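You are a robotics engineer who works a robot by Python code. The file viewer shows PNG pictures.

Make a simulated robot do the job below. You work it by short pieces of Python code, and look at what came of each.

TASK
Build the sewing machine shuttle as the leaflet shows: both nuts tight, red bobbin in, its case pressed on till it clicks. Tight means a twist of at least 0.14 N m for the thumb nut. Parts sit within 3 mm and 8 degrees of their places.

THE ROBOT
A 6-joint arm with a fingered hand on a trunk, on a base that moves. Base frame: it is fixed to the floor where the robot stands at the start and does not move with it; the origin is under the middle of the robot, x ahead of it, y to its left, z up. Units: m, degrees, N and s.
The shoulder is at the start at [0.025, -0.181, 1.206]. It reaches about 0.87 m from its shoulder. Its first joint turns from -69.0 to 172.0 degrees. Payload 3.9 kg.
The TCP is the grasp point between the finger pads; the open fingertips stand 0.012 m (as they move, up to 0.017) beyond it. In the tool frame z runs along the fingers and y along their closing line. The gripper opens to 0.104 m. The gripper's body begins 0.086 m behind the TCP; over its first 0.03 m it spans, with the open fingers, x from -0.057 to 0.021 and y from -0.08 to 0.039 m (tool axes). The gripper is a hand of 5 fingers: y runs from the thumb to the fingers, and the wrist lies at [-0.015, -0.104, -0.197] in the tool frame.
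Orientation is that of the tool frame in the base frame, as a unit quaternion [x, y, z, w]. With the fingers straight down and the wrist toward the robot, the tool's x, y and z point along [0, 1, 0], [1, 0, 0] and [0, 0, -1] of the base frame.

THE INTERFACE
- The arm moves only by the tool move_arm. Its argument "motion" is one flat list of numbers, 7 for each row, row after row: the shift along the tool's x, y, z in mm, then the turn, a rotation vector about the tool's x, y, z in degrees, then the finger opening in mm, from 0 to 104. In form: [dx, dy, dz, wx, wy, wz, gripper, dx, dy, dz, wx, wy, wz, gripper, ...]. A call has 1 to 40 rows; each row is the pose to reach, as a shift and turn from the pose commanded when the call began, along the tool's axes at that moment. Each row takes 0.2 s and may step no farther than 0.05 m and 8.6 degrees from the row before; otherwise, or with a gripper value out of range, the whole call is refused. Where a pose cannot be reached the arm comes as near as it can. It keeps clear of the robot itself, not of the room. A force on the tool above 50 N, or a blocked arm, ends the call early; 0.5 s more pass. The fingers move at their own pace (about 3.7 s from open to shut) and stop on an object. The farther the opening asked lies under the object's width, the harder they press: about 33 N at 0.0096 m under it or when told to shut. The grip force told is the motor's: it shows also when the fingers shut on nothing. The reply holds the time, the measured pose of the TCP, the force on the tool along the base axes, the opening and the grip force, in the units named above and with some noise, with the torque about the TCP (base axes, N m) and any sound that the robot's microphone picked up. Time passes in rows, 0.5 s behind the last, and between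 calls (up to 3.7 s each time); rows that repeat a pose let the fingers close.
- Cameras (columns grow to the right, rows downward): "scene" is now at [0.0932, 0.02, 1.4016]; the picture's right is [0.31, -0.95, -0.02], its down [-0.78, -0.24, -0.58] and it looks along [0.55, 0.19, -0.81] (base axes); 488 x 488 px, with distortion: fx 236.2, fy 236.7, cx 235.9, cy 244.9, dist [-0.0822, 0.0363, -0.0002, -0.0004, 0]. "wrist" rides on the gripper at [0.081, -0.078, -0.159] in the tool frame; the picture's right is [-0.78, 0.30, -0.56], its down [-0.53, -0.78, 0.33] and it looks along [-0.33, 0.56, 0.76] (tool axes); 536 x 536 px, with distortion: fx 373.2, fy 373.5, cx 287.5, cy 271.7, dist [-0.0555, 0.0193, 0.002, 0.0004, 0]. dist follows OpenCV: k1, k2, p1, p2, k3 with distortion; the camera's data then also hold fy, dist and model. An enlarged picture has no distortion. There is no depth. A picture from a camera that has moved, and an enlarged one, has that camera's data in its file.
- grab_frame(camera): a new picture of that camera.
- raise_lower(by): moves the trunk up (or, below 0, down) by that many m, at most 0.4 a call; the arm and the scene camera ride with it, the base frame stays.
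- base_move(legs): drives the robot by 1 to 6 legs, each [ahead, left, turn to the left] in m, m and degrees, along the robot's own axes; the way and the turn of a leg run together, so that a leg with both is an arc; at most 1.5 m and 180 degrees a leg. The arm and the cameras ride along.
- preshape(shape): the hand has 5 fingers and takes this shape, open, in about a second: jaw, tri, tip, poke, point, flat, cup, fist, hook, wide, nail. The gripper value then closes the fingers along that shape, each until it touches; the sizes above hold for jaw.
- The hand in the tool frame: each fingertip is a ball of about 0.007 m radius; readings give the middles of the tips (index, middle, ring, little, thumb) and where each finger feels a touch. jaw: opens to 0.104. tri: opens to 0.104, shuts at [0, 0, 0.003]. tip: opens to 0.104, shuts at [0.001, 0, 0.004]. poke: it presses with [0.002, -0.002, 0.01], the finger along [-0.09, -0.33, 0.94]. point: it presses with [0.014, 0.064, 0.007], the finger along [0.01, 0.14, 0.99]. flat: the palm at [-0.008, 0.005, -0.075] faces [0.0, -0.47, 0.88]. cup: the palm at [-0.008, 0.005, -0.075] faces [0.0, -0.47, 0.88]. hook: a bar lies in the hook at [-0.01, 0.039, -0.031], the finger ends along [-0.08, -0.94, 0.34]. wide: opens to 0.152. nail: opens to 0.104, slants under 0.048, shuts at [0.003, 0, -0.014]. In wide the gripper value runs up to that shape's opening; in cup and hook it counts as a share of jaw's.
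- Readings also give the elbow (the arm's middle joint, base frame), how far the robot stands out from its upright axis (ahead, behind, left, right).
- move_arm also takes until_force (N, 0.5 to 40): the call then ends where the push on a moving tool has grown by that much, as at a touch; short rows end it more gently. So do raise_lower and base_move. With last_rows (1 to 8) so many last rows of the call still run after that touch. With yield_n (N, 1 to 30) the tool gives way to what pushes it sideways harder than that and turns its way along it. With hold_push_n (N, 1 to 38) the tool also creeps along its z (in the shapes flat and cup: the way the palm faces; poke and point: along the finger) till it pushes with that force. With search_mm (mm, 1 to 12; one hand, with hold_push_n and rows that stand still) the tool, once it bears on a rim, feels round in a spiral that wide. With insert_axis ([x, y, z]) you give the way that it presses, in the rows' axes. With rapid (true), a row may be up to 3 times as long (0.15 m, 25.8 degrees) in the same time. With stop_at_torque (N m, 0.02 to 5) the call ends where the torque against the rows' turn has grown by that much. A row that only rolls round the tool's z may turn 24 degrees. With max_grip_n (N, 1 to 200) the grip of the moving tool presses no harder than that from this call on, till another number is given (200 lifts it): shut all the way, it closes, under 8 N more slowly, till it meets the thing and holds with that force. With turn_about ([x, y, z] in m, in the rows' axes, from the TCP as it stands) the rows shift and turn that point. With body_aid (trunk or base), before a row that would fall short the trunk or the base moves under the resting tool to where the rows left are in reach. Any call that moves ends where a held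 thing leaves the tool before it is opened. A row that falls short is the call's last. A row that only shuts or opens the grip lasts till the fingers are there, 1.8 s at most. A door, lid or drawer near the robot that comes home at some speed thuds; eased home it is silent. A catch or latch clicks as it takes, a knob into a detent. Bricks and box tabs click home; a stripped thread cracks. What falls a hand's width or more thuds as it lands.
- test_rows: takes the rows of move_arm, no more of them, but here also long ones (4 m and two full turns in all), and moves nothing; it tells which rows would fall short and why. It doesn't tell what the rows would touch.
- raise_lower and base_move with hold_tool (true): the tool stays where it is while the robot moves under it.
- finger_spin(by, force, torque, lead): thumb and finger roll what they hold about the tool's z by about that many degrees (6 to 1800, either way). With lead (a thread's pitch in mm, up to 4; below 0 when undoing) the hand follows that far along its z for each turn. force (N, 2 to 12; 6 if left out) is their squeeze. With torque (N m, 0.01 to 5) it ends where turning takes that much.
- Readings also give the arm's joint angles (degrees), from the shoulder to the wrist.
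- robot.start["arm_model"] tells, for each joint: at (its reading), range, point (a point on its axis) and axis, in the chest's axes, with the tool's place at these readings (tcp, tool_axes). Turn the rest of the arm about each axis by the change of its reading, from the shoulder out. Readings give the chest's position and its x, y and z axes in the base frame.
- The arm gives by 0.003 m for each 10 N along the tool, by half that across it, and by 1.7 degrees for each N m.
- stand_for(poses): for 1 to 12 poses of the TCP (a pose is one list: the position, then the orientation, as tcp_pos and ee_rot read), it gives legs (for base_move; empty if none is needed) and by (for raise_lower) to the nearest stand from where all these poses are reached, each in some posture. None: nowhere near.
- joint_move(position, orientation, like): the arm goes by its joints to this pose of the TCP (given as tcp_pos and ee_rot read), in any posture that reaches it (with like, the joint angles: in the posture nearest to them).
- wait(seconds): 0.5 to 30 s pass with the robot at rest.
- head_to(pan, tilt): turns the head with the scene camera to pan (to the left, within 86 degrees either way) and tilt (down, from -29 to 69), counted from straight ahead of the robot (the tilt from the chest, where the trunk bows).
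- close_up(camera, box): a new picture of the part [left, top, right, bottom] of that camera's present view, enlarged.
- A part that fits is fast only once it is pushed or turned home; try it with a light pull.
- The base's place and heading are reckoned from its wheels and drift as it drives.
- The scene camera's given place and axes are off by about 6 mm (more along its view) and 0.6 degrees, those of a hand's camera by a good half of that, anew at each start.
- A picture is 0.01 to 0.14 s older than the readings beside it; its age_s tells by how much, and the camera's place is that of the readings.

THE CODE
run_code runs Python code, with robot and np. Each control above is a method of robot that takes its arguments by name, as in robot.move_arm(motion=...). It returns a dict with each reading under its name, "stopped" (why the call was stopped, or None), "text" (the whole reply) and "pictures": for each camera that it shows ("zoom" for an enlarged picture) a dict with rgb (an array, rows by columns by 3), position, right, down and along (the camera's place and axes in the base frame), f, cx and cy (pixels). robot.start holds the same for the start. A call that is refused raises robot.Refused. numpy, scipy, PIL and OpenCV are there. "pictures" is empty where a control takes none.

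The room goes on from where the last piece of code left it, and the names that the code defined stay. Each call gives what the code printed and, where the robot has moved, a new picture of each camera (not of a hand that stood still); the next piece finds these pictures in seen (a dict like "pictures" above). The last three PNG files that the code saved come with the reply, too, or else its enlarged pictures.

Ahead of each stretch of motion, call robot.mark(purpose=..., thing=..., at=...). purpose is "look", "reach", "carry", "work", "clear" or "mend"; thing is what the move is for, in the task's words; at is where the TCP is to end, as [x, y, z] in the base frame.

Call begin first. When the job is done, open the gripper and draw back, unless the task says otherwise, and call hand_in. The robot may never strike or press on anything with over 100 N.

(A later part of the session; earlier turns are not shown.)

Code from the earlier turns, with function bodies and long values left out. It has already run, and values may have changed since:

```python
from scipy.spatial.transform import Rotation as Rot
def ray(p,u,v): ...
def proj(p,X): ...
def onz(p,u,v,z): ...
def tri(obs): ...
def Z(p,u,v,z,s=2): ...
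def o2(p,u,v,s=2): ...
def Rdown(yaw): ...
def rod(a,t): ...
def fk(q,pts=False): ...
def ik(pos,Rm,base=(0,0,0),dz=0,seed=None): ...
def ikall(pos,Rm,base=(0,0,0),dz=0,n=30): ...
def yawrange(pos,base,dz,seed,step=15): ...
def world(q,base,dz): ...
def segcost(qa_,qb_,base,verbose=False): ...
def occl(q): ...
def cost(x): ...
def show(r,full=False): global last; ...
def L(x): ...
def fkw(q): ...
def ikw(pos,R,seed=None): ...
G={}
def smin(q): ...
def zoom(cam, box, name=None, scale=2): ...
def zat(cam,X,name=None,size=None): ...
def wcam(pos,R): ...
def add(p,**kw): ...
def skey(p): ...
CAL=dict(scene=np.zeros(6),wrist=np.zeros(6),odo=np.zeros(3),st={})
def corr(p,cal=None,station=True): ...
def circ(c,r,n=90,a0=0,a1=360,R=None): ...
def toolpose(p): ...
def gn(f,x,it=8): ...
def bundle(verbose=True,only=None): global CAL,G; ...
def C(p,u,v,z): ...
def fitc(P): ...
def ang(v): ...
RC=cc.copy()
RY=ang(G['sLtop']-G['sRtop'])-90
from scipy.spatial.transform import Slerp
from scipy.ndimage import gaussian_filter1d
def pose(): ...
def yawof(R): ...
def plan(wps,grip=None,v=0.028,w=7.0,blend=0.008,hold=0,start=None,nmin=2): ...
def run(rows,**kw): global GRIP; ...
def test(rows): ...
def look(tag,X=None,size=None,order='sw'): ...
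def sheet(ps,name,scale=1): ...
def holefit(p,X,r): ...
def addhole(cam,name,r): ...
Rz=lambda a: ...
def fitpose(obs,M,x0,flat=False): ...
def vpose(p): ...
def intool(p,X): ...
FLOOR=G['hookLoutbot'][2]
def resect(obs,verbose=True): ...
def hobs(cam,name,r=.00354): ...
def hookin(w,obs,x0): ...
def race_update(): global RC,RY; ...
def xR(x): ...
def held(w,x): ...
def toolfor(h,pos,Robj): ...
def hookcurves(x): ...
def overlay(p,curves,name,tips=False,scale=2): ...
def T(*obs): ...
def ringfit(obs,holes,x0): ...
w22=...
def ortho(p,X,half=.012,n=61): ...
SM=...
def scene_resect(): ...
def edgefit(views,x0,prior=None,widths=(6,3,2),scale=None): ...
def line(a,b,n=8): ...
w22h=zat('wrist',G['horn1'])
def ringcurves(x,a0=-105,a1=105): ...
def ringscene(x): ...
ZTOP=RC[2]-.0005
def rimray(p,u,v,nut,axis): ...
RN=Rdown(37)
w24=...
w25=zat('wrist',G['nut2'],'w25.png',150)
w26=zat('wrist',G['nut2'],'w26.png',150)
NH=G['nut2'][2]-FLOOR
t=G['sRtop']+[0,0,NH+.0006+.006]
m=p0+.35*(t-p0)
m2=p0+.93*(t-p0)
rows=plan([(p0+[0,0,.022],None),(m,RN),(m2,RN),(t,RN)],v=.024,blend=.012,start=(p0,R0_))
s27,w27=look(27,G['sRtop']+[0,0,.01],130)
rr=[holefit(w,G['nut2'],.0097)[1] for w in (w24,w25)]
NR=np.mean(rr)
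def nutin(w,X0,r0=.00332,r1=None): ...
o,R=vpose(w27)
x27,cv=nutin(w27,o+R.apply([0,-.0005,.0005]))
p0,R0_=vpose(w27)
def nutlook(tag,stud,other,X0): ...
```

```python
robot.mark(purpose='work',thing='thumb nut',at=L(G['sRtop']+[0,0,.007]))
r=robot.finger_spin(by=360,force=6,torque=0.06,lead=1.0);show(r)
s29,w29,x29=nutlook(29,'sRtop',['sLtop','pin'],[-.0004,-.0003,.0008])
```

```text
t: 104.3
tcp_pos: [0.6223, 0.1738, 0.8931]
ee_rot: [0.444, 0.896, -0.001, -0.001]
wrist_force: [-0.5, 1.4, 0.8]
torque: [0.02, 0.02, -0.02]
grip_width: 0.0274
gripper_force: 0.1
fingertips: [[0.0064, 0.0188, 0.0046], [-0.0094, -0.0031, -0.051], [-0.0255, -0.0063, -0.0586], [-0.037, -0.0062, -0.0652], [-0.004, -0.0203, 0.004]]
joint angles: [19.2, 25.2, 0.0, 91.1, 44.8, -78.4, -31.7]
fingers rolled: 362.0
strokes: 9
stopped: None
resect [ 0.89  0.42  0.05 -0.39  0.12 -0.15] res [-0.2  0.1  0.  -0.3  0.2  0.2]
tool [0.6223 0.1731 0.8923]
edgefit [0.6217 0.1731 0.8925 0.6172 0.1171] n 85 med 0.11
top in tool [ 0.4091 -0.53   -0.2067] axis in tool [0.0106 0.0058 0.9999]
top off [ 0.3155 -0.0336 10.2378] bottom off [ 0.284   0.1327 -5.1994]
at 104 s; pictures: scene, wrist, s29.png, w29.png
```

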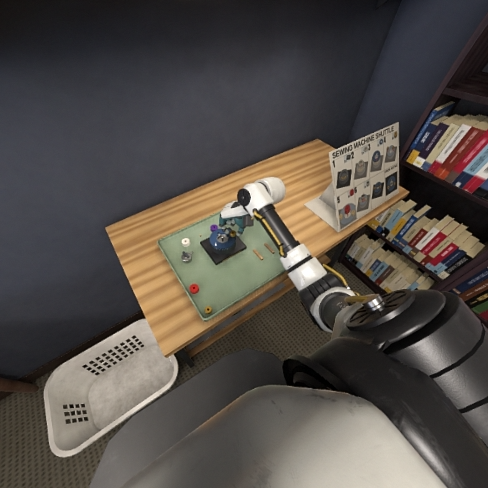

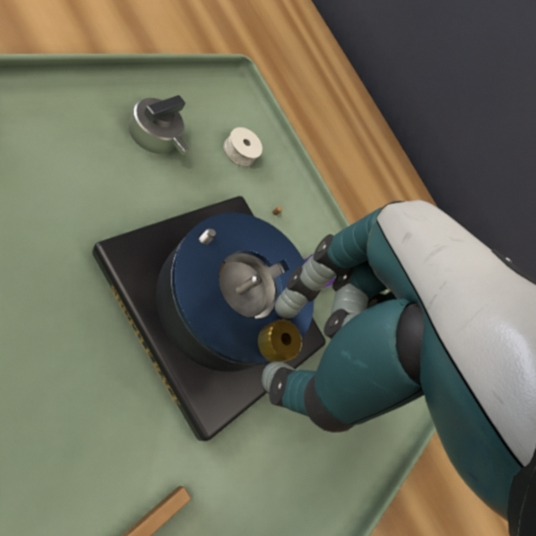

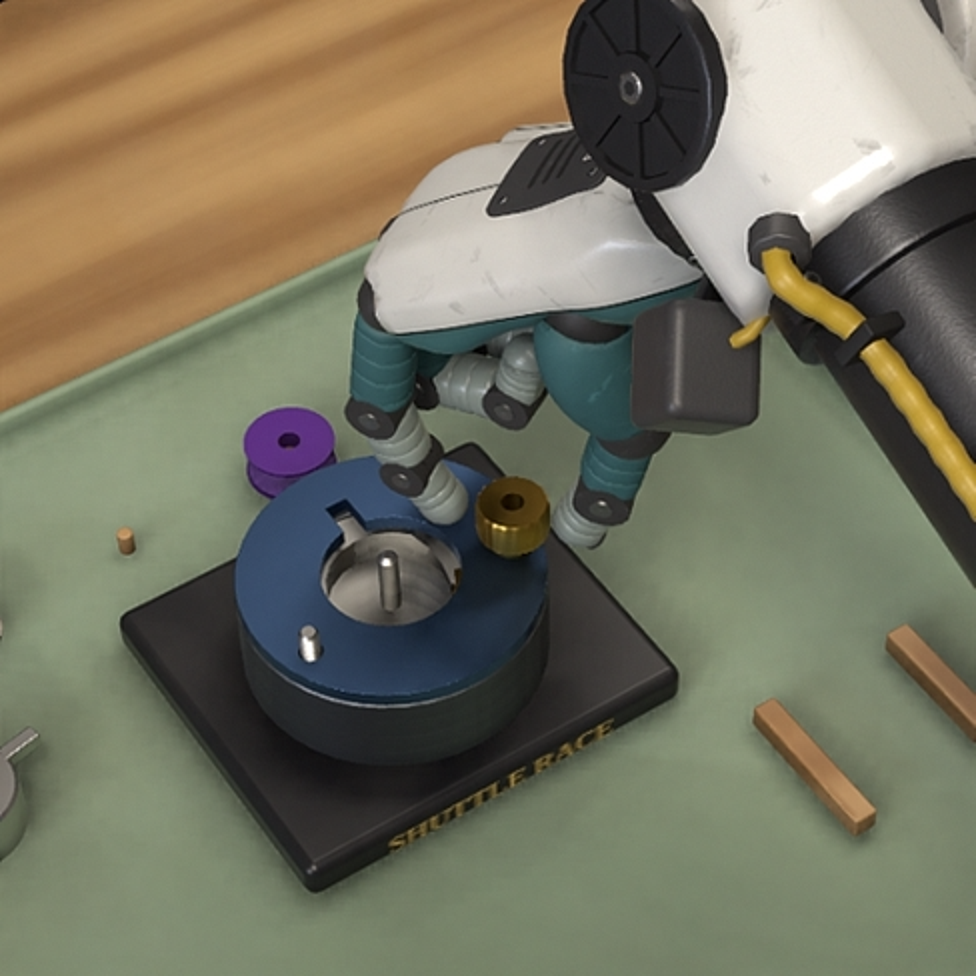

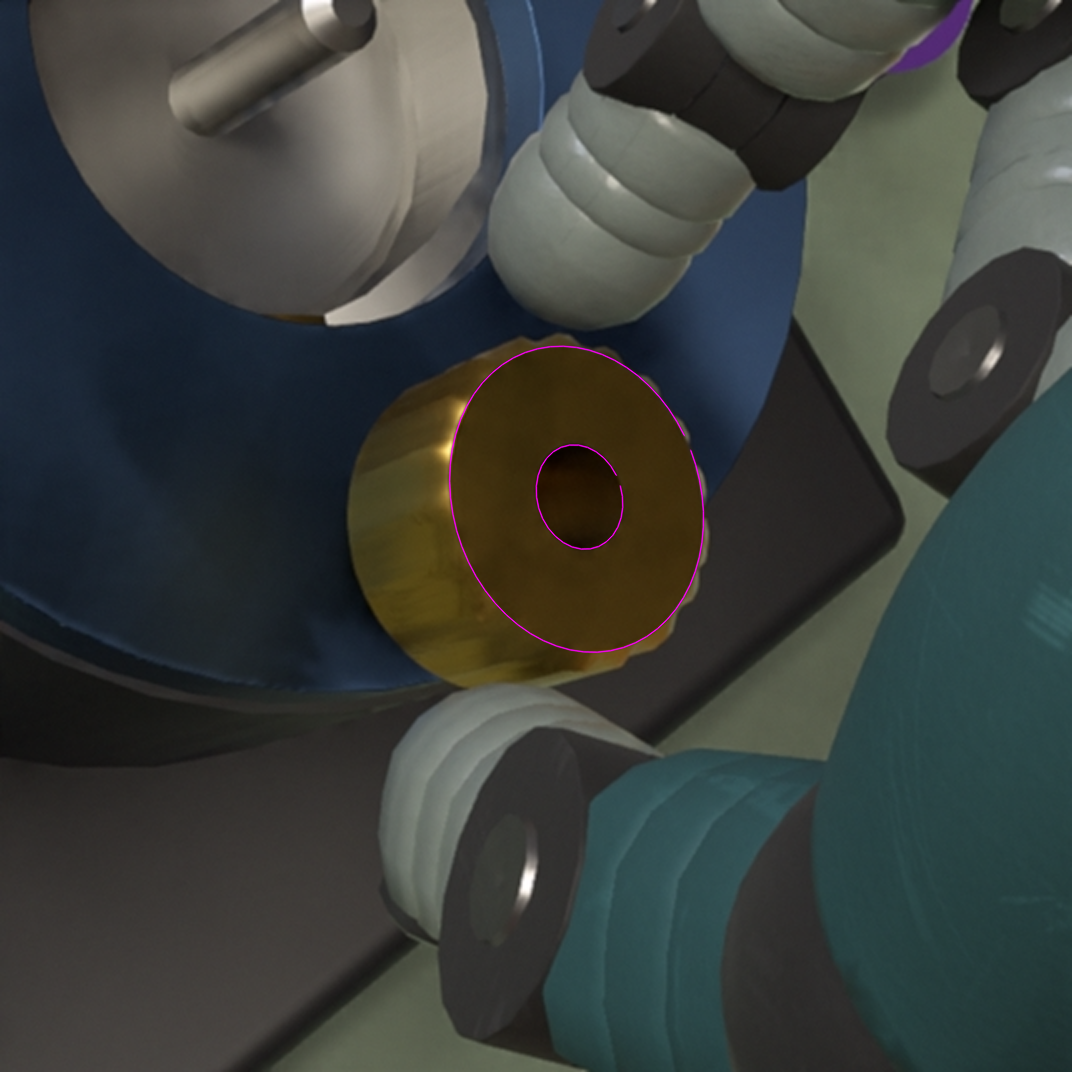

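```python
r=robot.finger_spin(by=1080,force=7,torque=0.2,lead=1.25);show(r)
s30,w30,x30=nutlook(30,'sRtop',['sLtop','pin'],[.0002,-.0004,-.0002])
```

```text
t: 162.0
tcp_pos: [0.6217, 0.173, 0.8895]
ee_rot: [0.444, 0.896, -0.001, -0.001]
wrist_force: [0.2, 0.2, -0.1]
mean force: [-0.9, -1.33, 0.02]
torque: [-0.02, 0.02, 0.03]
grip_width: 0.0209
gripper_force: 0.0
fingertips: [[0.0076, 0.0182, 0.0037], [-0.0078, -0.0034, -0.0508], [-0.0255, -0.0063, -0.0586], [-0.0378, -0.0068, -0.065], [-0.0085, -0.0188, 0.0028]]
joint angles: [19.1, 25.0, 0.0, 90.6, 44.7, -78.0, -32.0]
fingers rolled: 1079.0
strokes: 28
stopped: None
resect [ 0.67  1.08  2.48  0.7   0.14 -1.93] res [-0.3 -0.4 -0.4  2.9  0.7 -2.6]
tool [0.624  0.1733 0.8872]
edgefit [0.6224 0.1737 0.8884 0.6165 0.0225] n 77 med 0.14
top in tool [ 1.3069 -1.0332 -1.1354] axis in tool [0.0086 0.0071 0.9999]
top off [1.0685 0.6155 6.0949] bottom off [ 1.0624  0.7816 -9.3424]
at 162 s; pictures: scene, wrist, s30.png, w30.png
```

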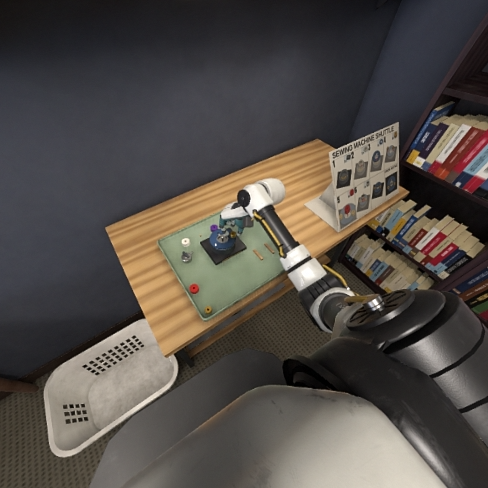

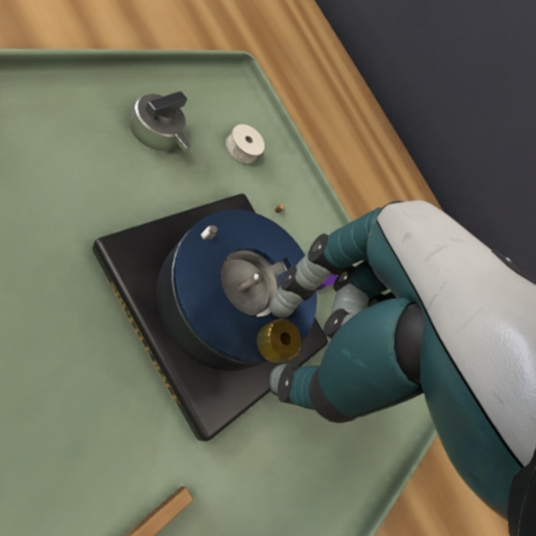

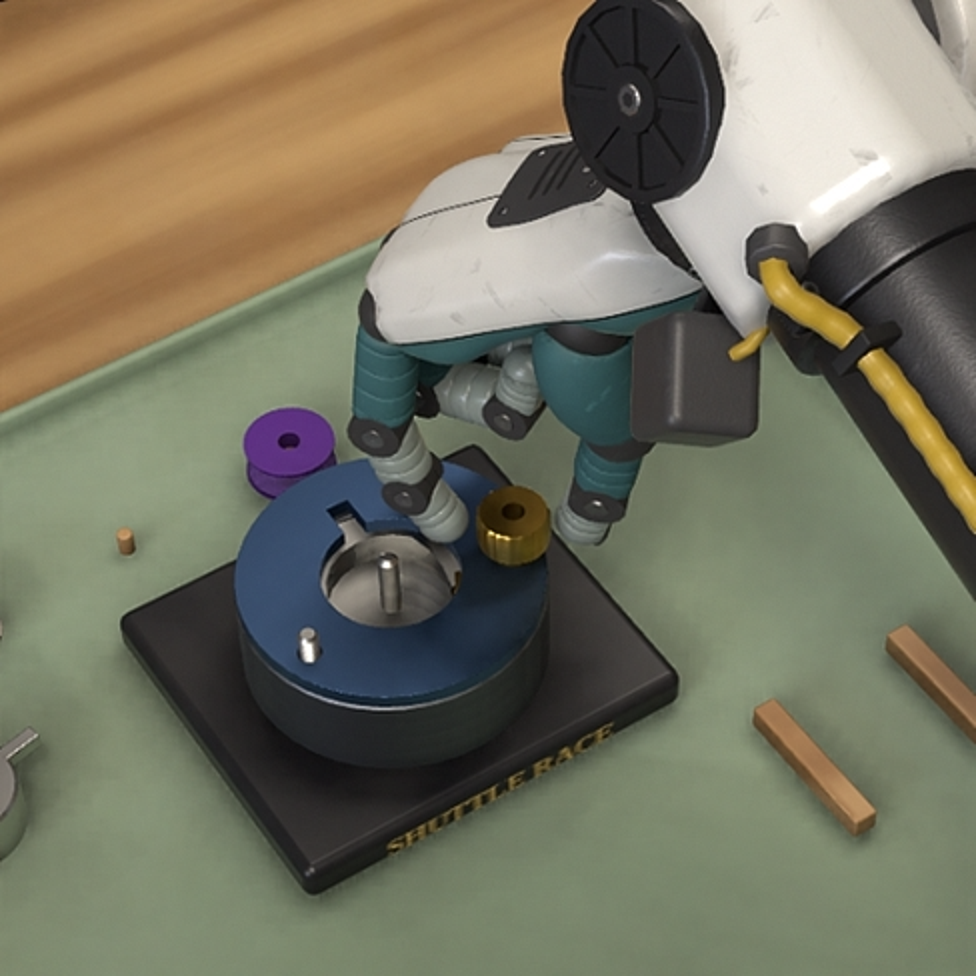

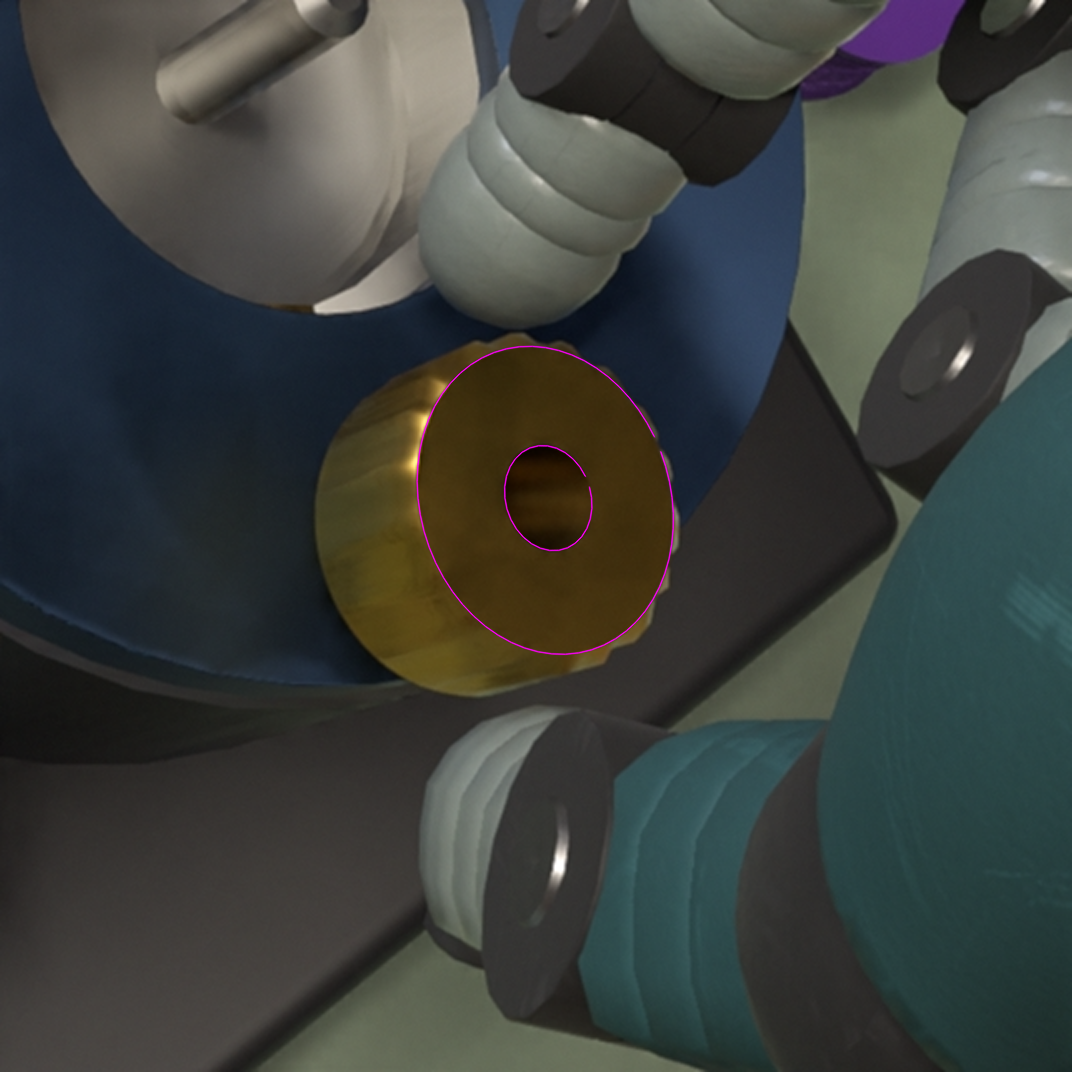

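```python
CAL['st'].pop(skey(w30),None)
ob=hobs('wrist','white');resect(ob)
for k,r_ in [('sLtop',.00205),('pin',.0016)]:
    p=zat('wrist',G[k]);X,rf,sd,uv=holefit(p,G[k],r_);print(k,(X-G[k])*1000,rf,sd)
ob=hobs('wrist','white')+hobs('wrist','sLtop',.00205)+hobs('wrist','pin',.0016);resect(ob)
o,R=vpose(w30);x30,cv=nutin(w30,o+R.apply([.001,-.001,-.001]));print(o,(x30[:3]-G['sRtop'])*1000)
w30r=zat('wrist',RC+[0,0,.005],size=190)
def ringtop(x):
    R=xR(x);o=x[:3];return [circ(o,.0451,70,10,250,R),circ(o,.02055,40,20,280,R)]
xr=edgefit([(w30r,ringtop)],np.r_[RC[:2],ZTOP+.005,0,0,RY],widths=(3,2,2),prior=lambda x:[x[5]-RY])
print('gap nut-ring mm',(x30[2]-NH-xr[2])*1000)
r=robot.finger_spin(by=240,force=8,torque=0.2,lead=1.0);show(r,True)
s31,w31=look(31,G['sRtop']+[0,0,.008],130)
```

```text
resect [ 0.39  1.07  0.42 -0.63  0.23  0.02] res [0.1 0.1]
sLtop [-0.4635  0.3293  0.    ] 0.0020223701020895923 0.025474998322564127
pin [-0.7422  0.2266  0.    ] 0.0017005793784350993 0.05602788788690288
resect [ 1.29  1.23  0.46 -0.25 -0.58 -1.7 ] res [-1.   0.  -0.1  0.5  0.9 -0.5]
edgefit [0.6212 0.173  0.89   0.5843 0.1183] n 77 med 0.15
top in tool [ 1.3093 -1.036  -1.1406] axis in tool [0.0085 0.0072 0.9999]
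[0.6228 0.1726 0.8889] [-0.1508 -0.1063  7.7315]
edgefit [0.6299 0.2086 0.8747 0.1418 0.161  4.9155] n 90 med 0.17
gap nut-ring mm -0.12531743545263208
t: 216.3
tcp_pos: [0.6105, 0.1715, 0.8816]
ee_rot: [0.955, -0.296, 0.01, -0.013]
wrist_force: [-0.6, -0.9, -0.1]
mean force: [-1.45, -0.45, 2.45]
torque: [0.0, 0.01, 0.01]
grip_width: 0.0462
gripper_force: 0.1
shape: tip
fingertips: [[0.0001, 0.0297, 0.0038], [-0.0091, -0.0038, -0.0484], [-0.0251, -0.0067, -0.0552], [-0.0367, -0.0081, -0.0622], [0.0016, -0.033, 0.0029]]
touch: [-, -, -, -, [-0.0052, -0.0404, 0.0046]]
joint angles: [40.7, 0.0, 0.0, 51.0, -29.7, -111.5, 122.3]
elbow: [0.3453, 0.2974, 1.0779]
trunk travel left (down, up): [-0.411, 0.046]
robot x, y, heading: [0.0869, 0.4643, 3.5]
stands out: [0.6, 0.296, 0.284, 0.373]
chest position: [0.0597, 0.4596, 1.3082]
chest axes: [[0.9979, 0.0644, -0.0078], [-0.0644, 0.9979, 0.0022], [0.008, -0.0017, 1.0]]
head pan, tilt: [-33.0, 52.0]
fingers rolled: 240.0
strokes: 7
at 216 s; pictures: scene, wrist, s31.png, w31.png
```

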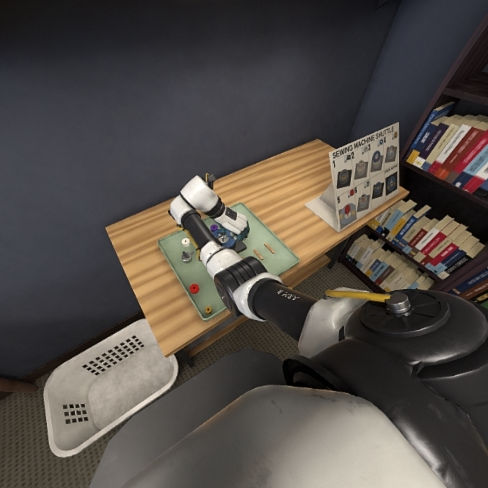

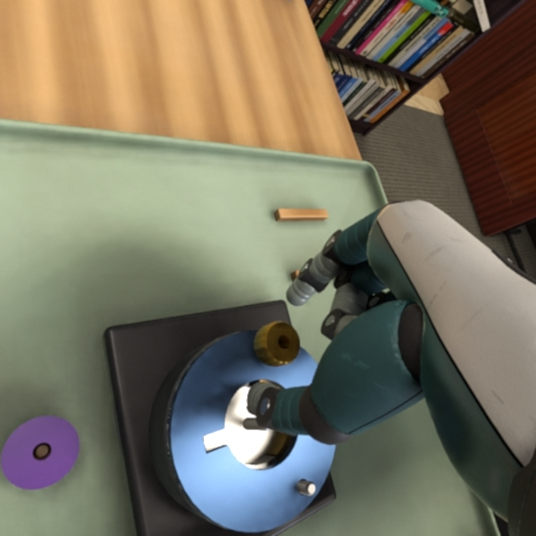

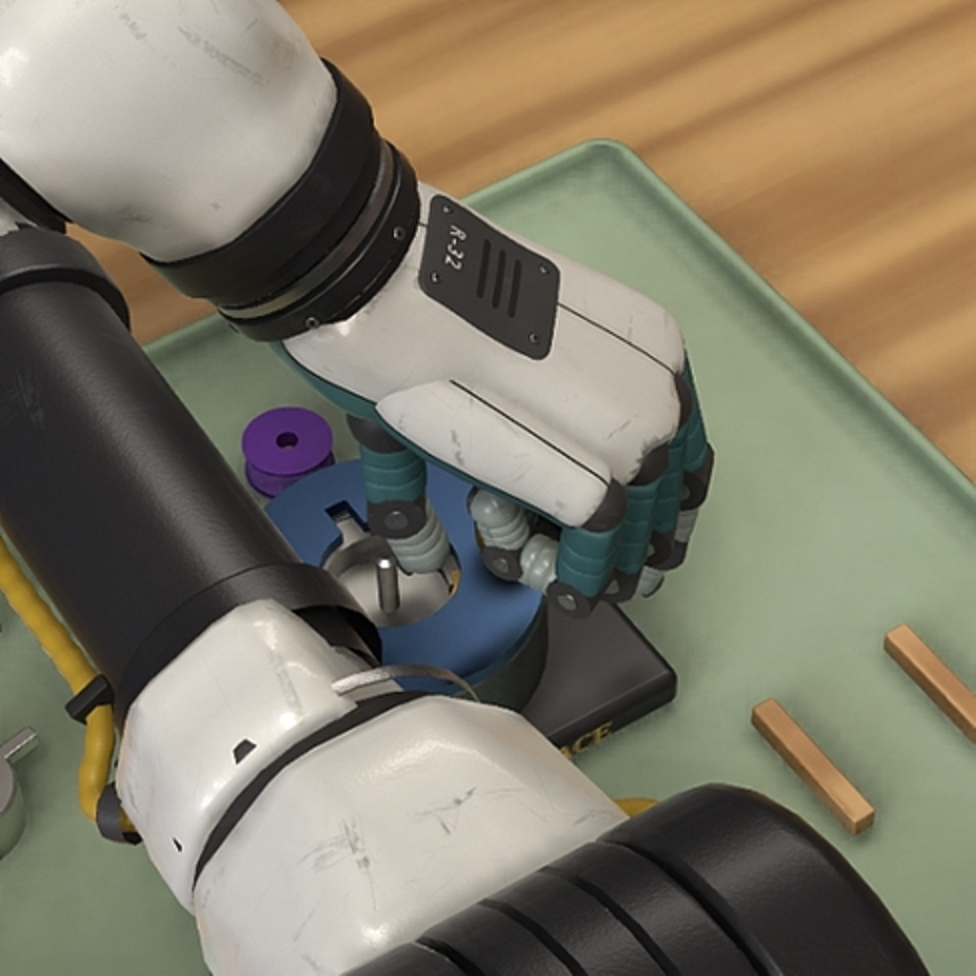

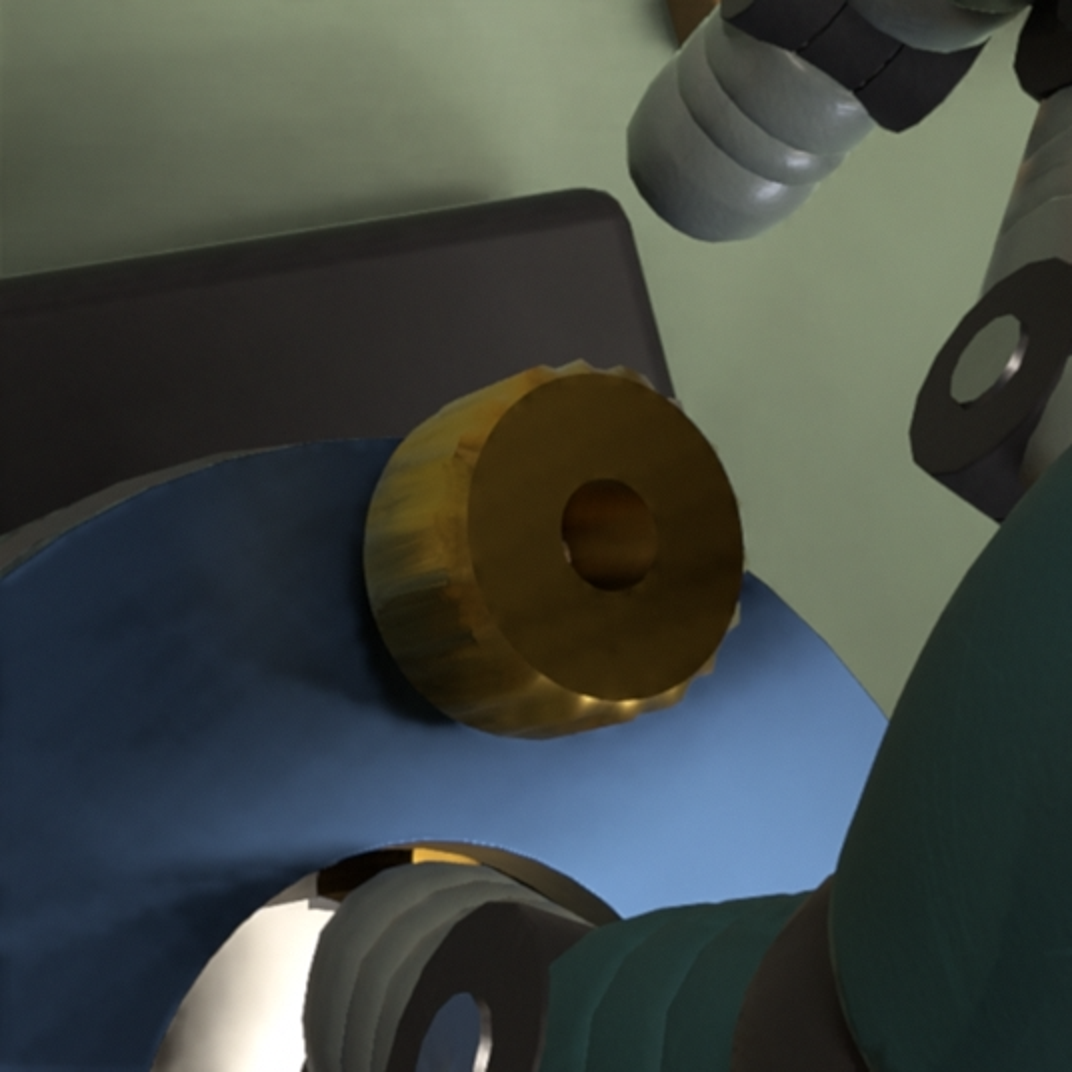

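```python
print({k:v for k,v in r.items() if k not in('text','pictures')})
GRIP=46
scene_resect()
resect(hobs('wrist','purple'))
p=zat('wrist',G['sLtop']);X,rf,sd,uv=holefit(p,G['sLtop'],.00205);print('sL',(X-G['sLtop'])*1000,rf,sd)
x31,cv=nutin(w31,C(w31,609,534,.890));print((x31[:3]-G['sRtop'])*1000)
w31r=zat('wrist',RC+[0,0,.005],'w31r.png',size=220)
xr=edgefit([(w31r,lambda x:[circ(x[:3],.0451,70,-70,150,xR(x)),circ(x[:3],.02055,40,20,160,xR(x)),circ(x[:3],.02055,20,-110,-20,xR(x))])],np.r_[RC[:2]-[.001,0],ZTOP+.005,0,0,RY],widths=(5,3,2),prior=lambda x:[x[5]-RY])
print(vpose(w31)[0],yawof(vpose(w31)[1]),intool(w31,G['pin'])*1000)
```

```text
{'stopped': None, 't': 216.3, 'tcp_pos': [0.6105, 0.1715, 0.8816], 'ee_rot': [0.955, -0.296, 0.01, -0.013], 'wrist_force': [-0.6, -0.9, -0.1], 'mean force': [-1.45, -0.45, 2.45], 'torque': [0.0, 0.01, 0.01], 'grip_width': 0.0462, 'gripper_force': 0.1, 'shape': 'tip', 'fingertips': [[0.0001, 0.0297, 0.0038], [-0.0091, -0.0038, -0.0484], [-0.0251, -0.0067, -0.0552], [-0.0367, -0.0081, -0.0622], [0.0016, -0.033, 0.0029]], 'touch': [None, None, None, None, [-0.0052, -0.0404, 0.0046]], 'joint angles': [40.7, 0.0, 0.0, 51.0, -29.7, -111.5, 122.3], 'elbow': [0.3453, 0.2974, 1.0779], 'trunk travel left (down, up)': [-0.411, 0.046], 'robot x, y, heading': [0.0869, 0.4643, 3.5], 'stands out': [0.6, 0.296, 0.284, 0.373], 'chest position': [0.0597, 0.4596, 1.3082], 'chest axes': [[0.9979, 0.0644, -0.0078], [-0.0644, 0.9979, 0.0022], [0.008, -0.0017, 1.0]], 'head pan, tilt': [-33.0, 52.0], 'fingers rolled': 240.0, 'strokes': 7}
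scene marks 5
[[-0.05, -1.19], [0.28, 0.41], [-0.01, 0.53], [-0.18, 0.08], [-0.03, 0.18]]
resect [-1.15 -0.83 -0.37  0.18 -0.38  0.31] res [-0.1 -0.1]
sL [-0.212   0.3238  0.    ] 0.0020173012672189935 0.018565593766525817
edgefit [ 0.6198  0.1736  0.8889 -0.1162 -0.2285] n 88 med 0.11
top in tool [ 5.5785 -6.9989 -8.7279] axis in tool [-0.0079  0.0297  0.9995]
[-1.5834  0.4567  6.5888]
edgefit [ 0.6297  0.2091  0.8738  0.3959 -0.3074  4.9325] n 123 med 0.21
[0.6114 0.1711 0.8799] -124.40821826181845 [ -4.8662 -42.5335   0.8823]
at 216 s; pictures: w31r.png
```

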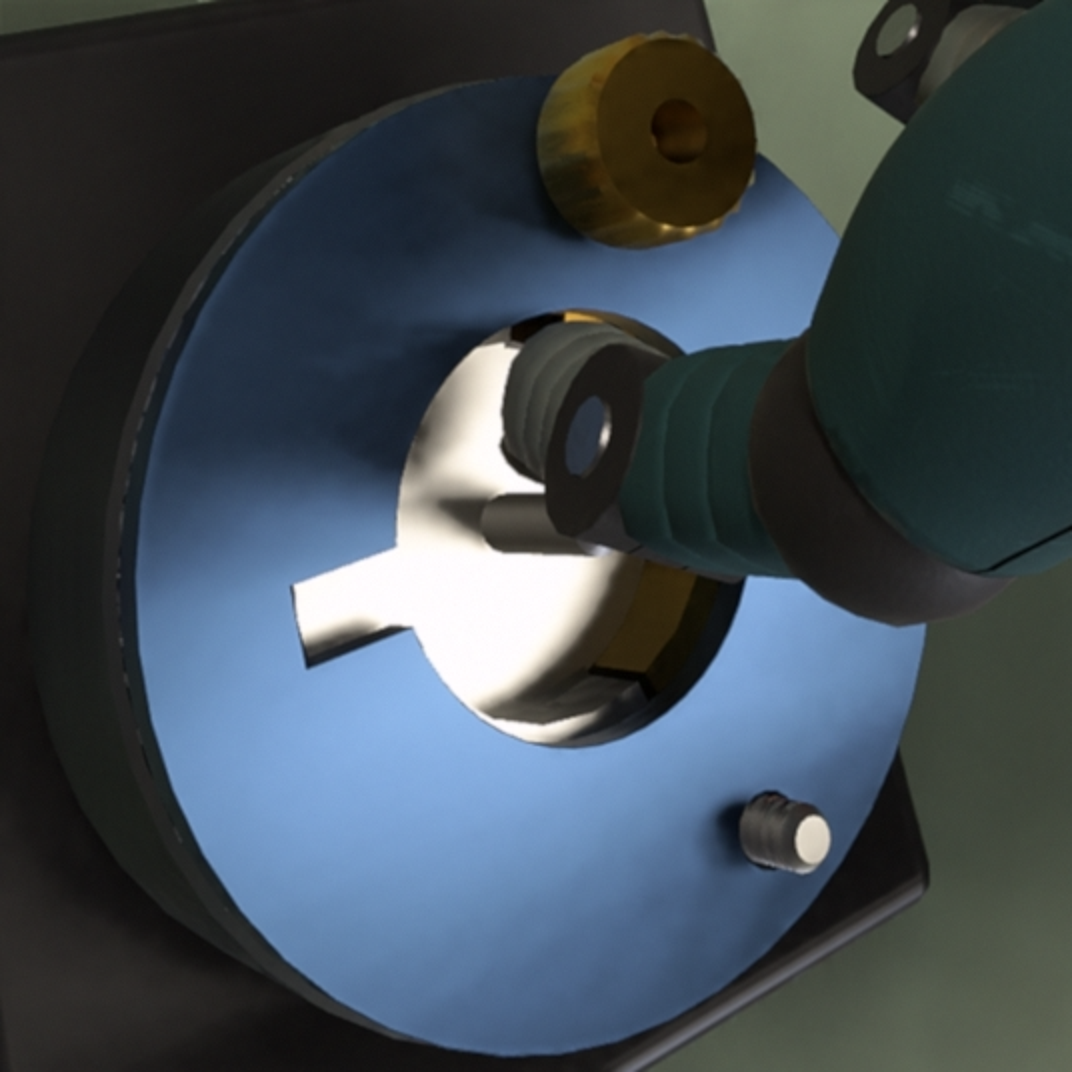

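```python
print('left rim at nut2: outer',rimray(w25,200,375,'nut2',1),'inner top',rimray(w25,235,415,'nut2',1))
SM=[m for i,m in enumerate(SM) if i>2]
RN1=Rdown(69.5)
p0,R0_=vpose(w31)
t=G['nut1']-RN1.apply([.002,-.0004,.016])
w1=p0+R0_.apply([.002,.002,0])+[0,0,.012];w2=w1+[0,0,.022]
def at(s,z): m=w2+s*(t-w2);m[2]=z;return m
rowsA=plan([(w1,None),(w2,None),(at(.3,.92),Rdown(-60)),(at(.6,.91),Rdown(0)),(at(.8,.895),Rdown(45))],24,v=.012,w=8,blend=.004,start=(p0,R0_))
# the whole turn exceeds 180 degrees: build the rows with an unwrapped turn
def plan_long(wps,grip,v,w,blend,start):
    p0,R0_=start;P=np.array([p0]+[a for a,_ in wps]);Rs=[R0_]
    for _,R in wps: Rs.append(Rs[-1] if R is None else R)
    Rs=Rot.concatenate(Rs)
    seg=np.maximum(np.linalg.norm(np.diff(P,axis=0),axis=1)/v,np.degrees((Rs[:-1].inv()*Rs[1:]).magnitude())/w)+1e-6
    s=np.r_[0,np.cumsum(seg)];u=np.linspace(0,s[-1],600)
    rv=(R0_.inv()*Slerp(s,Rs)(np.clip(u,0,s[-1]))).as_rotvec(degrees=True)
    for i in range(1,600):
        if np.linalg.norm(rv[i]-rv[i-1])>90: rv[i]*=1-360/np.linalg.norm(rv[i])
    D=np.c_[np.array([np.interp(u,s,P[:,i]) for i in range(3)]).T,rv]
    E=np.vstack([2*D[0]-D[:0:-1],D,2*D[-1]-D[-2::-1]]);D=gaussian_filter1d(E,blend/v/s[-1]*600,axis=0)[599:1199]
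    n=int(np.ceil(s[-1]+2));k=np.arange(n);sp=np.minimum(1,np.minimum(k+1,n-k)/3);tt=np.cumsum(sp)/sp.sum()*s[-1]
    X=np.array([np.interp(tt,u,D[:,i]) for i in range(6)]).T
    return np.c_[R0_.inv().apply(X[:,:3]-p0)*1000,X[:,3:],[grip(a/s[-1]) for a in tt]]
rows=plan_long([(w1,None),(w2,None),(at(.33,.92),Rdown(-60)),(at(.66,.91),Rdown(0)),(at(1,.875),RN1),(t,RN1)],lambda s:42 if s<.14 else 24,.012,8,.005,(p0,R0_))
print(len(rows),rows[:4],rows[-1])
if 'every row' in test(rows):
    robot.mark(purpose='reach',thing='second thumb nut',at=L(G['nut1']))
    r=run(rows)
    s32r=zat('scene',RC,'s32r.png')
    s32,w32=look(32,G['nut1']+[0,0,.003],150)
```

```text
left rim at nut2: outer ([np.float64(23.0), np.float64(23.1), np.float64(23.2)], 'along', -19) inner top ([np.float64(19.2), np.float64(19.3), np.float64(19.5)], 'along', -18)
31 [[  0.6701   0.5066  -3.8326   0.       0.       0.      42.    ]
 [  1.773    1.281  -11.5327   0.       0.       0.      42.    ]
 [  2.2584   1.2867 -23.2244  -0.0003  -0.0005  -0.0191  42.    ]
 [  0.1928   0.5099 -32.6383  -0.0305  -0.0426  -1.7067  42.    ]] [-250.9955  -54.6326   19.8017    1.5546   -2.7929 -193.8907   24.    ]
would fall short: row 12, 13, 14, 15, 16, 17, 18, 19, 20, 21, 22, 23, 24, 25, 26, 27, 28, 29, 30, 31 (row 12: the arm would meet the robot's body; short by 0.013 m and 10.0 degrees; another posture of the arm reaches the last pose; with body_aid the robot looks for a place from which the rows are in reach)
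fingertips at the last pose, as now bent (base frame): [[0.446, 0.387, 0.856], [0.442, 0.352, 0.908], [0.456, 0.343, 0.916], [0.466, 0.339, 0.922], [0.423, 0.328, 0.857]]
at 216 s; pictures: scene, wrist
```

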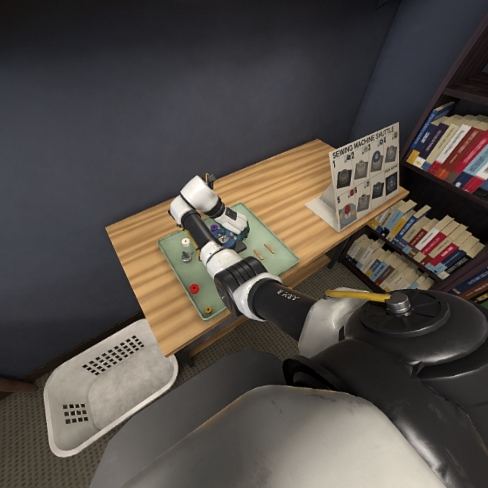

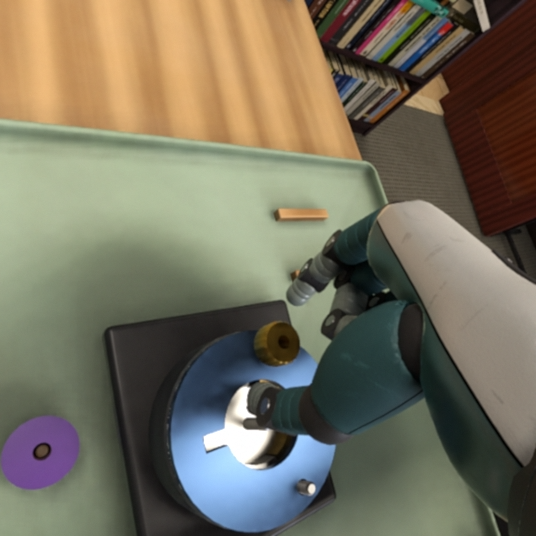

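```python
for a,b,c in [(.05,.2,.6),(0,.1,.4),(0,0,.2)]:
    rows=plan_long([(w1,None),(w2,None),(at(a,.917),Rdown(-60)),(at(b,.917),Rdown(0)),(at(c,.90),Rdown(45)),(at(1,.875),RN1),(t,RN1)],lambda s:42 if s<.14 else 24,.018,8,.005,(p0,R0_))
    print(a,b,c,len(rows))
    if 'every row' in test(rows):
        robot.mark(purpose='reach',thing='second thumb nut',at=L(G['nut1']))
        r=run(rows)
        s32r=zat('scene',RC,'s32r.png')
        s32,w32=look(32,G['nut1']+[0,0,.003],150)
        break
```

```text
0.05 0.2 0.6 33
would fall short: row 31, 32, 33 (row 31: the arm would meet the robot's body; short by 0.012 m and 3.0 degrees; another posture of the arm reaches the last pose; with body_aid the robot looks for a place from which the rows are in reach)
fingertips at the last pose, as now bent (base frame): [[0.446, 0.387, 0.856], [0.442, 0.352, 0.908], [0.456, 0.343, 0.916], [0.466, 0.339, 0.922], [0.423, 0.328, 0.857]]
0 0.1 0.4 35
would fall short: row 33, 34, 35 (row 33: the arm would meet the robot's body; short by 0.01 m and 1.0 degrees; another posture of the arm reaches the last pose; with body_aid the robot looks for a place from which the rows are in reach)
fingertips at the last pose, as now bent (base frame): [[0.446, 0.387, 0.856], [0.442, 0.352, 0.908], [0.456, 0.343, 0.916], [0.466, 0.339, 0.922], [0.423, 0.328, 0.857]]
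0 0 0.2 38
would fall short: row 36, 37, 38 (row 36: the arm would meet the robot's body; short by 0.01 m and 1.0 degrees; another posture of the arm reaches the last pose; with body_aid the robot looks for a place from which the rows are in reach)
fingertips at the last pose, as now bent (base frame): [[0.446, 0.387, 0.856], [0.442, 0.352, 0.908], [0.456, 0.343, 0.916], [0.466, 0.339, 0.922], [0.423, 0.328, 0.857]]
at 216 s; pictures: scene, wrist
```

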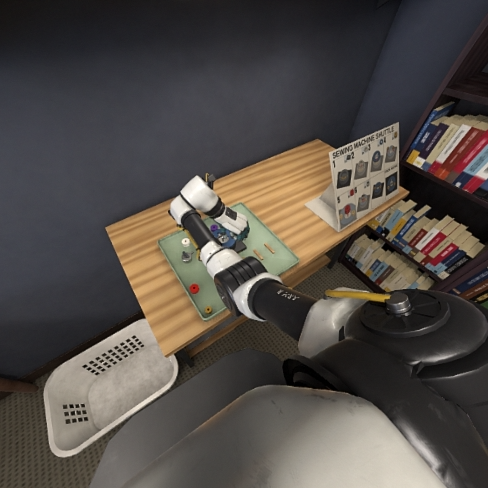

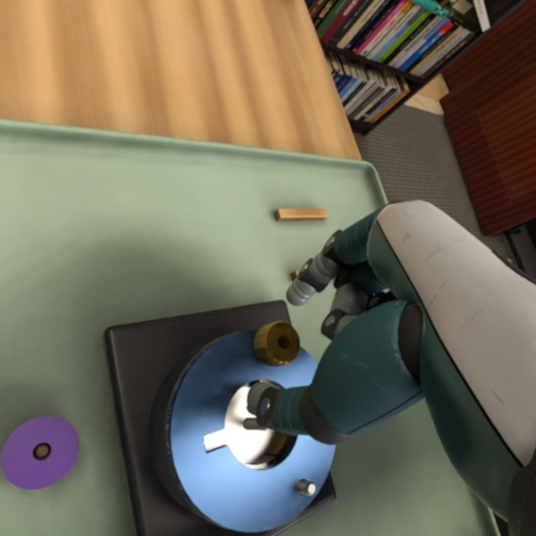

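```python
def testposes(ps):
    p0,R0_=pose();rows=[];prev=np.zeros(3)
    for p,R in ps:
        rv=(R0_.inv()*R).as_rotvec(degrees=True)
        alt=rv*(1-360/max(np.linalg.norm(rv),1e-6))
        if np.linalg.norm(alt-prev)<np.linalg.norm(rv-prev): rv=alt
        prev=rv;rows.append(np.r_[R0_.inv().apply(np.array(p)-p0)*1000,rv,30])
    return robot.test_rows(motion=L(np.ravel(rows)))['text'].split('\n')[0][:150]
CASE=np.array([.643,.343,.858])
for sh in [(0,0),(-.04,0),(-.03,.04),(-.05,.04),(-.05,.08)]:
    s=np.array([sh[0],sh[1],0]);print('shift',sh)
    for nm,p,yaw in [('nut1',G['nut1'],69),('red',G['red'],10),('red',G['red'],30),('case',CASE,-72),('sL',G['sLtop'],69),('sR',G['sRtop'],50)]:
        print('  ',nm,yaw,testposes([(RC+[0,0,.05],Rdown(-60)),(RC+[0,0,.05],Rdown(yaw)),(p-s+[0,0,.05],Rdown(yaw)),(p-s,Rdown(yaw))]))
```

```text
shift (0, 0)
   nut1 69 would fall short: row 3, 4 (row 3: the arm would meet the robot's body; short by 0.011 m and 0.0 degrees; another posture of the arm reaches the last 
   red 10 would fall short: row 3, 4 (row 3: the arm would meet the robot's body; short by 0.08 m and 0.0 degrees; no clear posture reaches the last pose from h
   red 30 would fall short: row 3, 4 (row 3: the arm would meet the robot's body; short by 0.047 m and 0.0 degrees; another posture of the arm reaches the last 
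   case -72 would fall short: row 3, 4 (row 3: the arm would meet the robot's body; short by 0.069 m and 0.0 degrees; another posture of the arm reaches the last 
   sL 69 every row is in reach
   sR 50 every row is in reach
shift (-0.04, 0)
   nut1 69 every row is in reach
   red 10 would fall short: row 3, 4 (row 3: the arm would meet the robot's body; short by 0.05 m and 0.0 degrees; no clear posture reaches the last pose from h
   red 30 would fall short: row 3, 4 (row 3: the arm would meet the robot's body; short by 0.012 m and 0.0 degrees; another posture of the arm reaches the last 
   case -72 would fall short: row 3, 4 (row 3: the arm would meet the robot's body; short by 0.033 m and 0.0 degrees; another posture of the arm reaches the last 
   sL 69 every row is in reach
   sR 50 every row is in reach
shift (-0.03, 0.04)
   nut1 69 every row is in reach
   red 10 would fall short: row 3, 4 (row 3: the arm would meet the robot's body; short by 0.033 m and 0.0 degrees; no clear posture reaches the last pose from 
   red 30 every row is in reach
   case -72 every row is in reach
   sL 69 every row is in reach
   sR 50 every row is in reach
shift (-0.05, 0.04)
   nut1 69 every row is in reach
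   red 10 would fall short: row 3, 4 (row 3: the arm would meet the robot's body; short by 0.006 m and 0.0 degrees; the last pose is in reach with the trunk mov
   red 30 every row is in reach
   case -72 every row is in reach
   sL 69 every row is in reach
   sR 50 every row is in reach
shift (-0.05, 0.08)
   nut1 69 every row is in reach
   red 10 every row is in reach
   red 30 every row is in reach
   case -72 every row is in reach
   sL 69 every row is in reach
   sR 50 every row is in reach
at 216 s; pictures: scene, wrist
```

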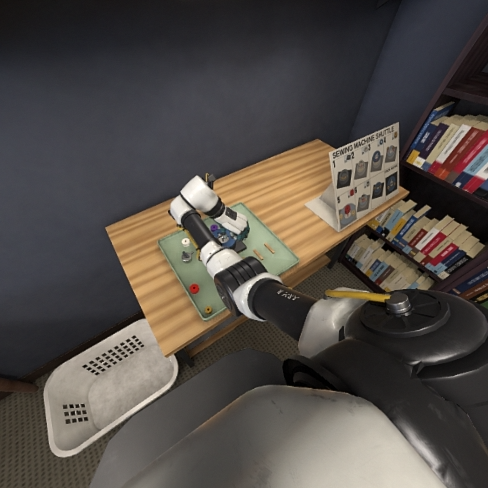

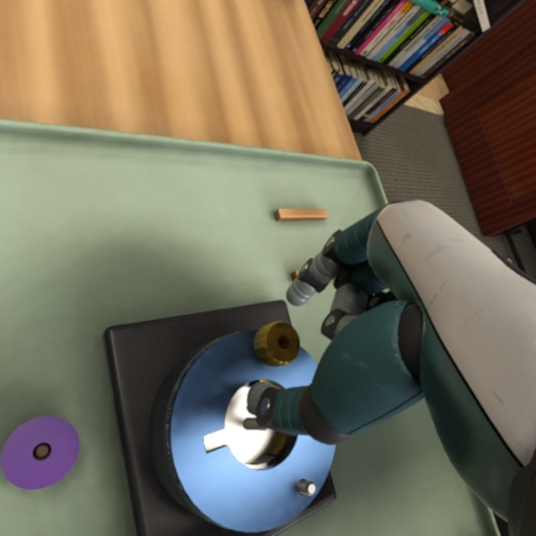

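```python
p0,R0_=vpose(w31);sh=np.array([-.05,.08,0])
t=G['nut1']-RN1.apply([.002,-.0004,.045])-sh
rows=plan_long([(w1,None),(w2,None),(at(.1,.917),Rdown(-60)),(at(.35,.917),Rdown(0)),(t,RN1)],lambda s:42 if s<.14 else 24,.018,8,.005,(p0,R0_))
if 'every row' in test(rows):
    robot.mark(purpose='reach',thing='second thumb nut',at=L(G['nut1']))
    r=run(rows)
    d=Rz(-3.5).apply(sh)
    r=robot.base_move(legs=[[float(d[0]),float(d[1]),0.0]]);show(r,True)
    s32r=zat('scene',RC,'s32r.png')
    s32,w32=look(32,G['nut1']+[0,0,.003],150)
```

```text
every row is in reach
fingertips at the last pose, as now bent (base frame): [[0.496, 0.307, 0.885], [0.492, 0.272, 0.937], [0.506, 0.263, 0.945], [0.516, 0.259, 0.951], [0.472, 0.248, 0.886]]
t: 222.7
tcp_pos: [0.4844, 0.2776, 0.8888]
ee_rot: [0.179, 0.984, 0.001, -0.002]
wrist_force: [0.3, -0.2, 0.5]
torque: [0.02, 0.0, 0.0]
grip_width: 0.0237
gripper_force: 0.0
fingertips: [[0.0001, 0.0191, 0.0043], [-0.0077, -0.0026, -0.0466], [-0.0251, -0.0067, -0.0552], [-0.0367, -0.0081, -0.0622], [-0.0002, -0.0201, 0.003]]
joint angles: [2.8, 20.6, 0.0, 116.8, 53.2, -93.7, -47.1]
joints allow a turn about the tool's z of: [50.0, -30.0]
stopped: None
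pose [0.4832 0.2789 0.8875] yaw 69.46 z [-0.0009  0.0038 -1.    ]
t: 224.4
tcp_pos: [0.4326, 0.3607, 0.8913]
ee_rot: [0.179, 0.984, 0.0, 0.0]
wrist_force: [-0.2, 0.0, 0.2]
torque: [0.03, 0.03, 0.02]
grip_width: 0.0237
gripper_force: 0.2
shape: tip
fingertips: [[0.0001, 0.0191, 0.0043], [-0.0077, -0.0026, -0.0466], [-0.0251, -0.0067, -0.0552], [-0.0367, -0.0081, -0.0622], [-0.0002, -0.0201, 0.003]]
joint angles: [2.7, 20.4, 0.0, 116.9, 52.9, -93.7, -47.1]
elbow: [0.1086, 0.2512, 0.9996]
trunk travel left (down, up): [-0.411, 0.046]
robot x, y, heading: [0.0355, 0.5431, 3.7]
stands out: [0.453, 0.313, 0.287, 0.363]
chest position: [0.0046, 0.5383, 1.3089]
chest axes: [[0.9979, 0.0645, -0.0062], [-0.0645, 0.9979, 0.0014], [0.0063, -0.001, 1.0]]
head pan, tilt: [-33.0, 52.0]
at 224 s; pictures: scene, wrist, s32r.png, s32.png, w32.png
```

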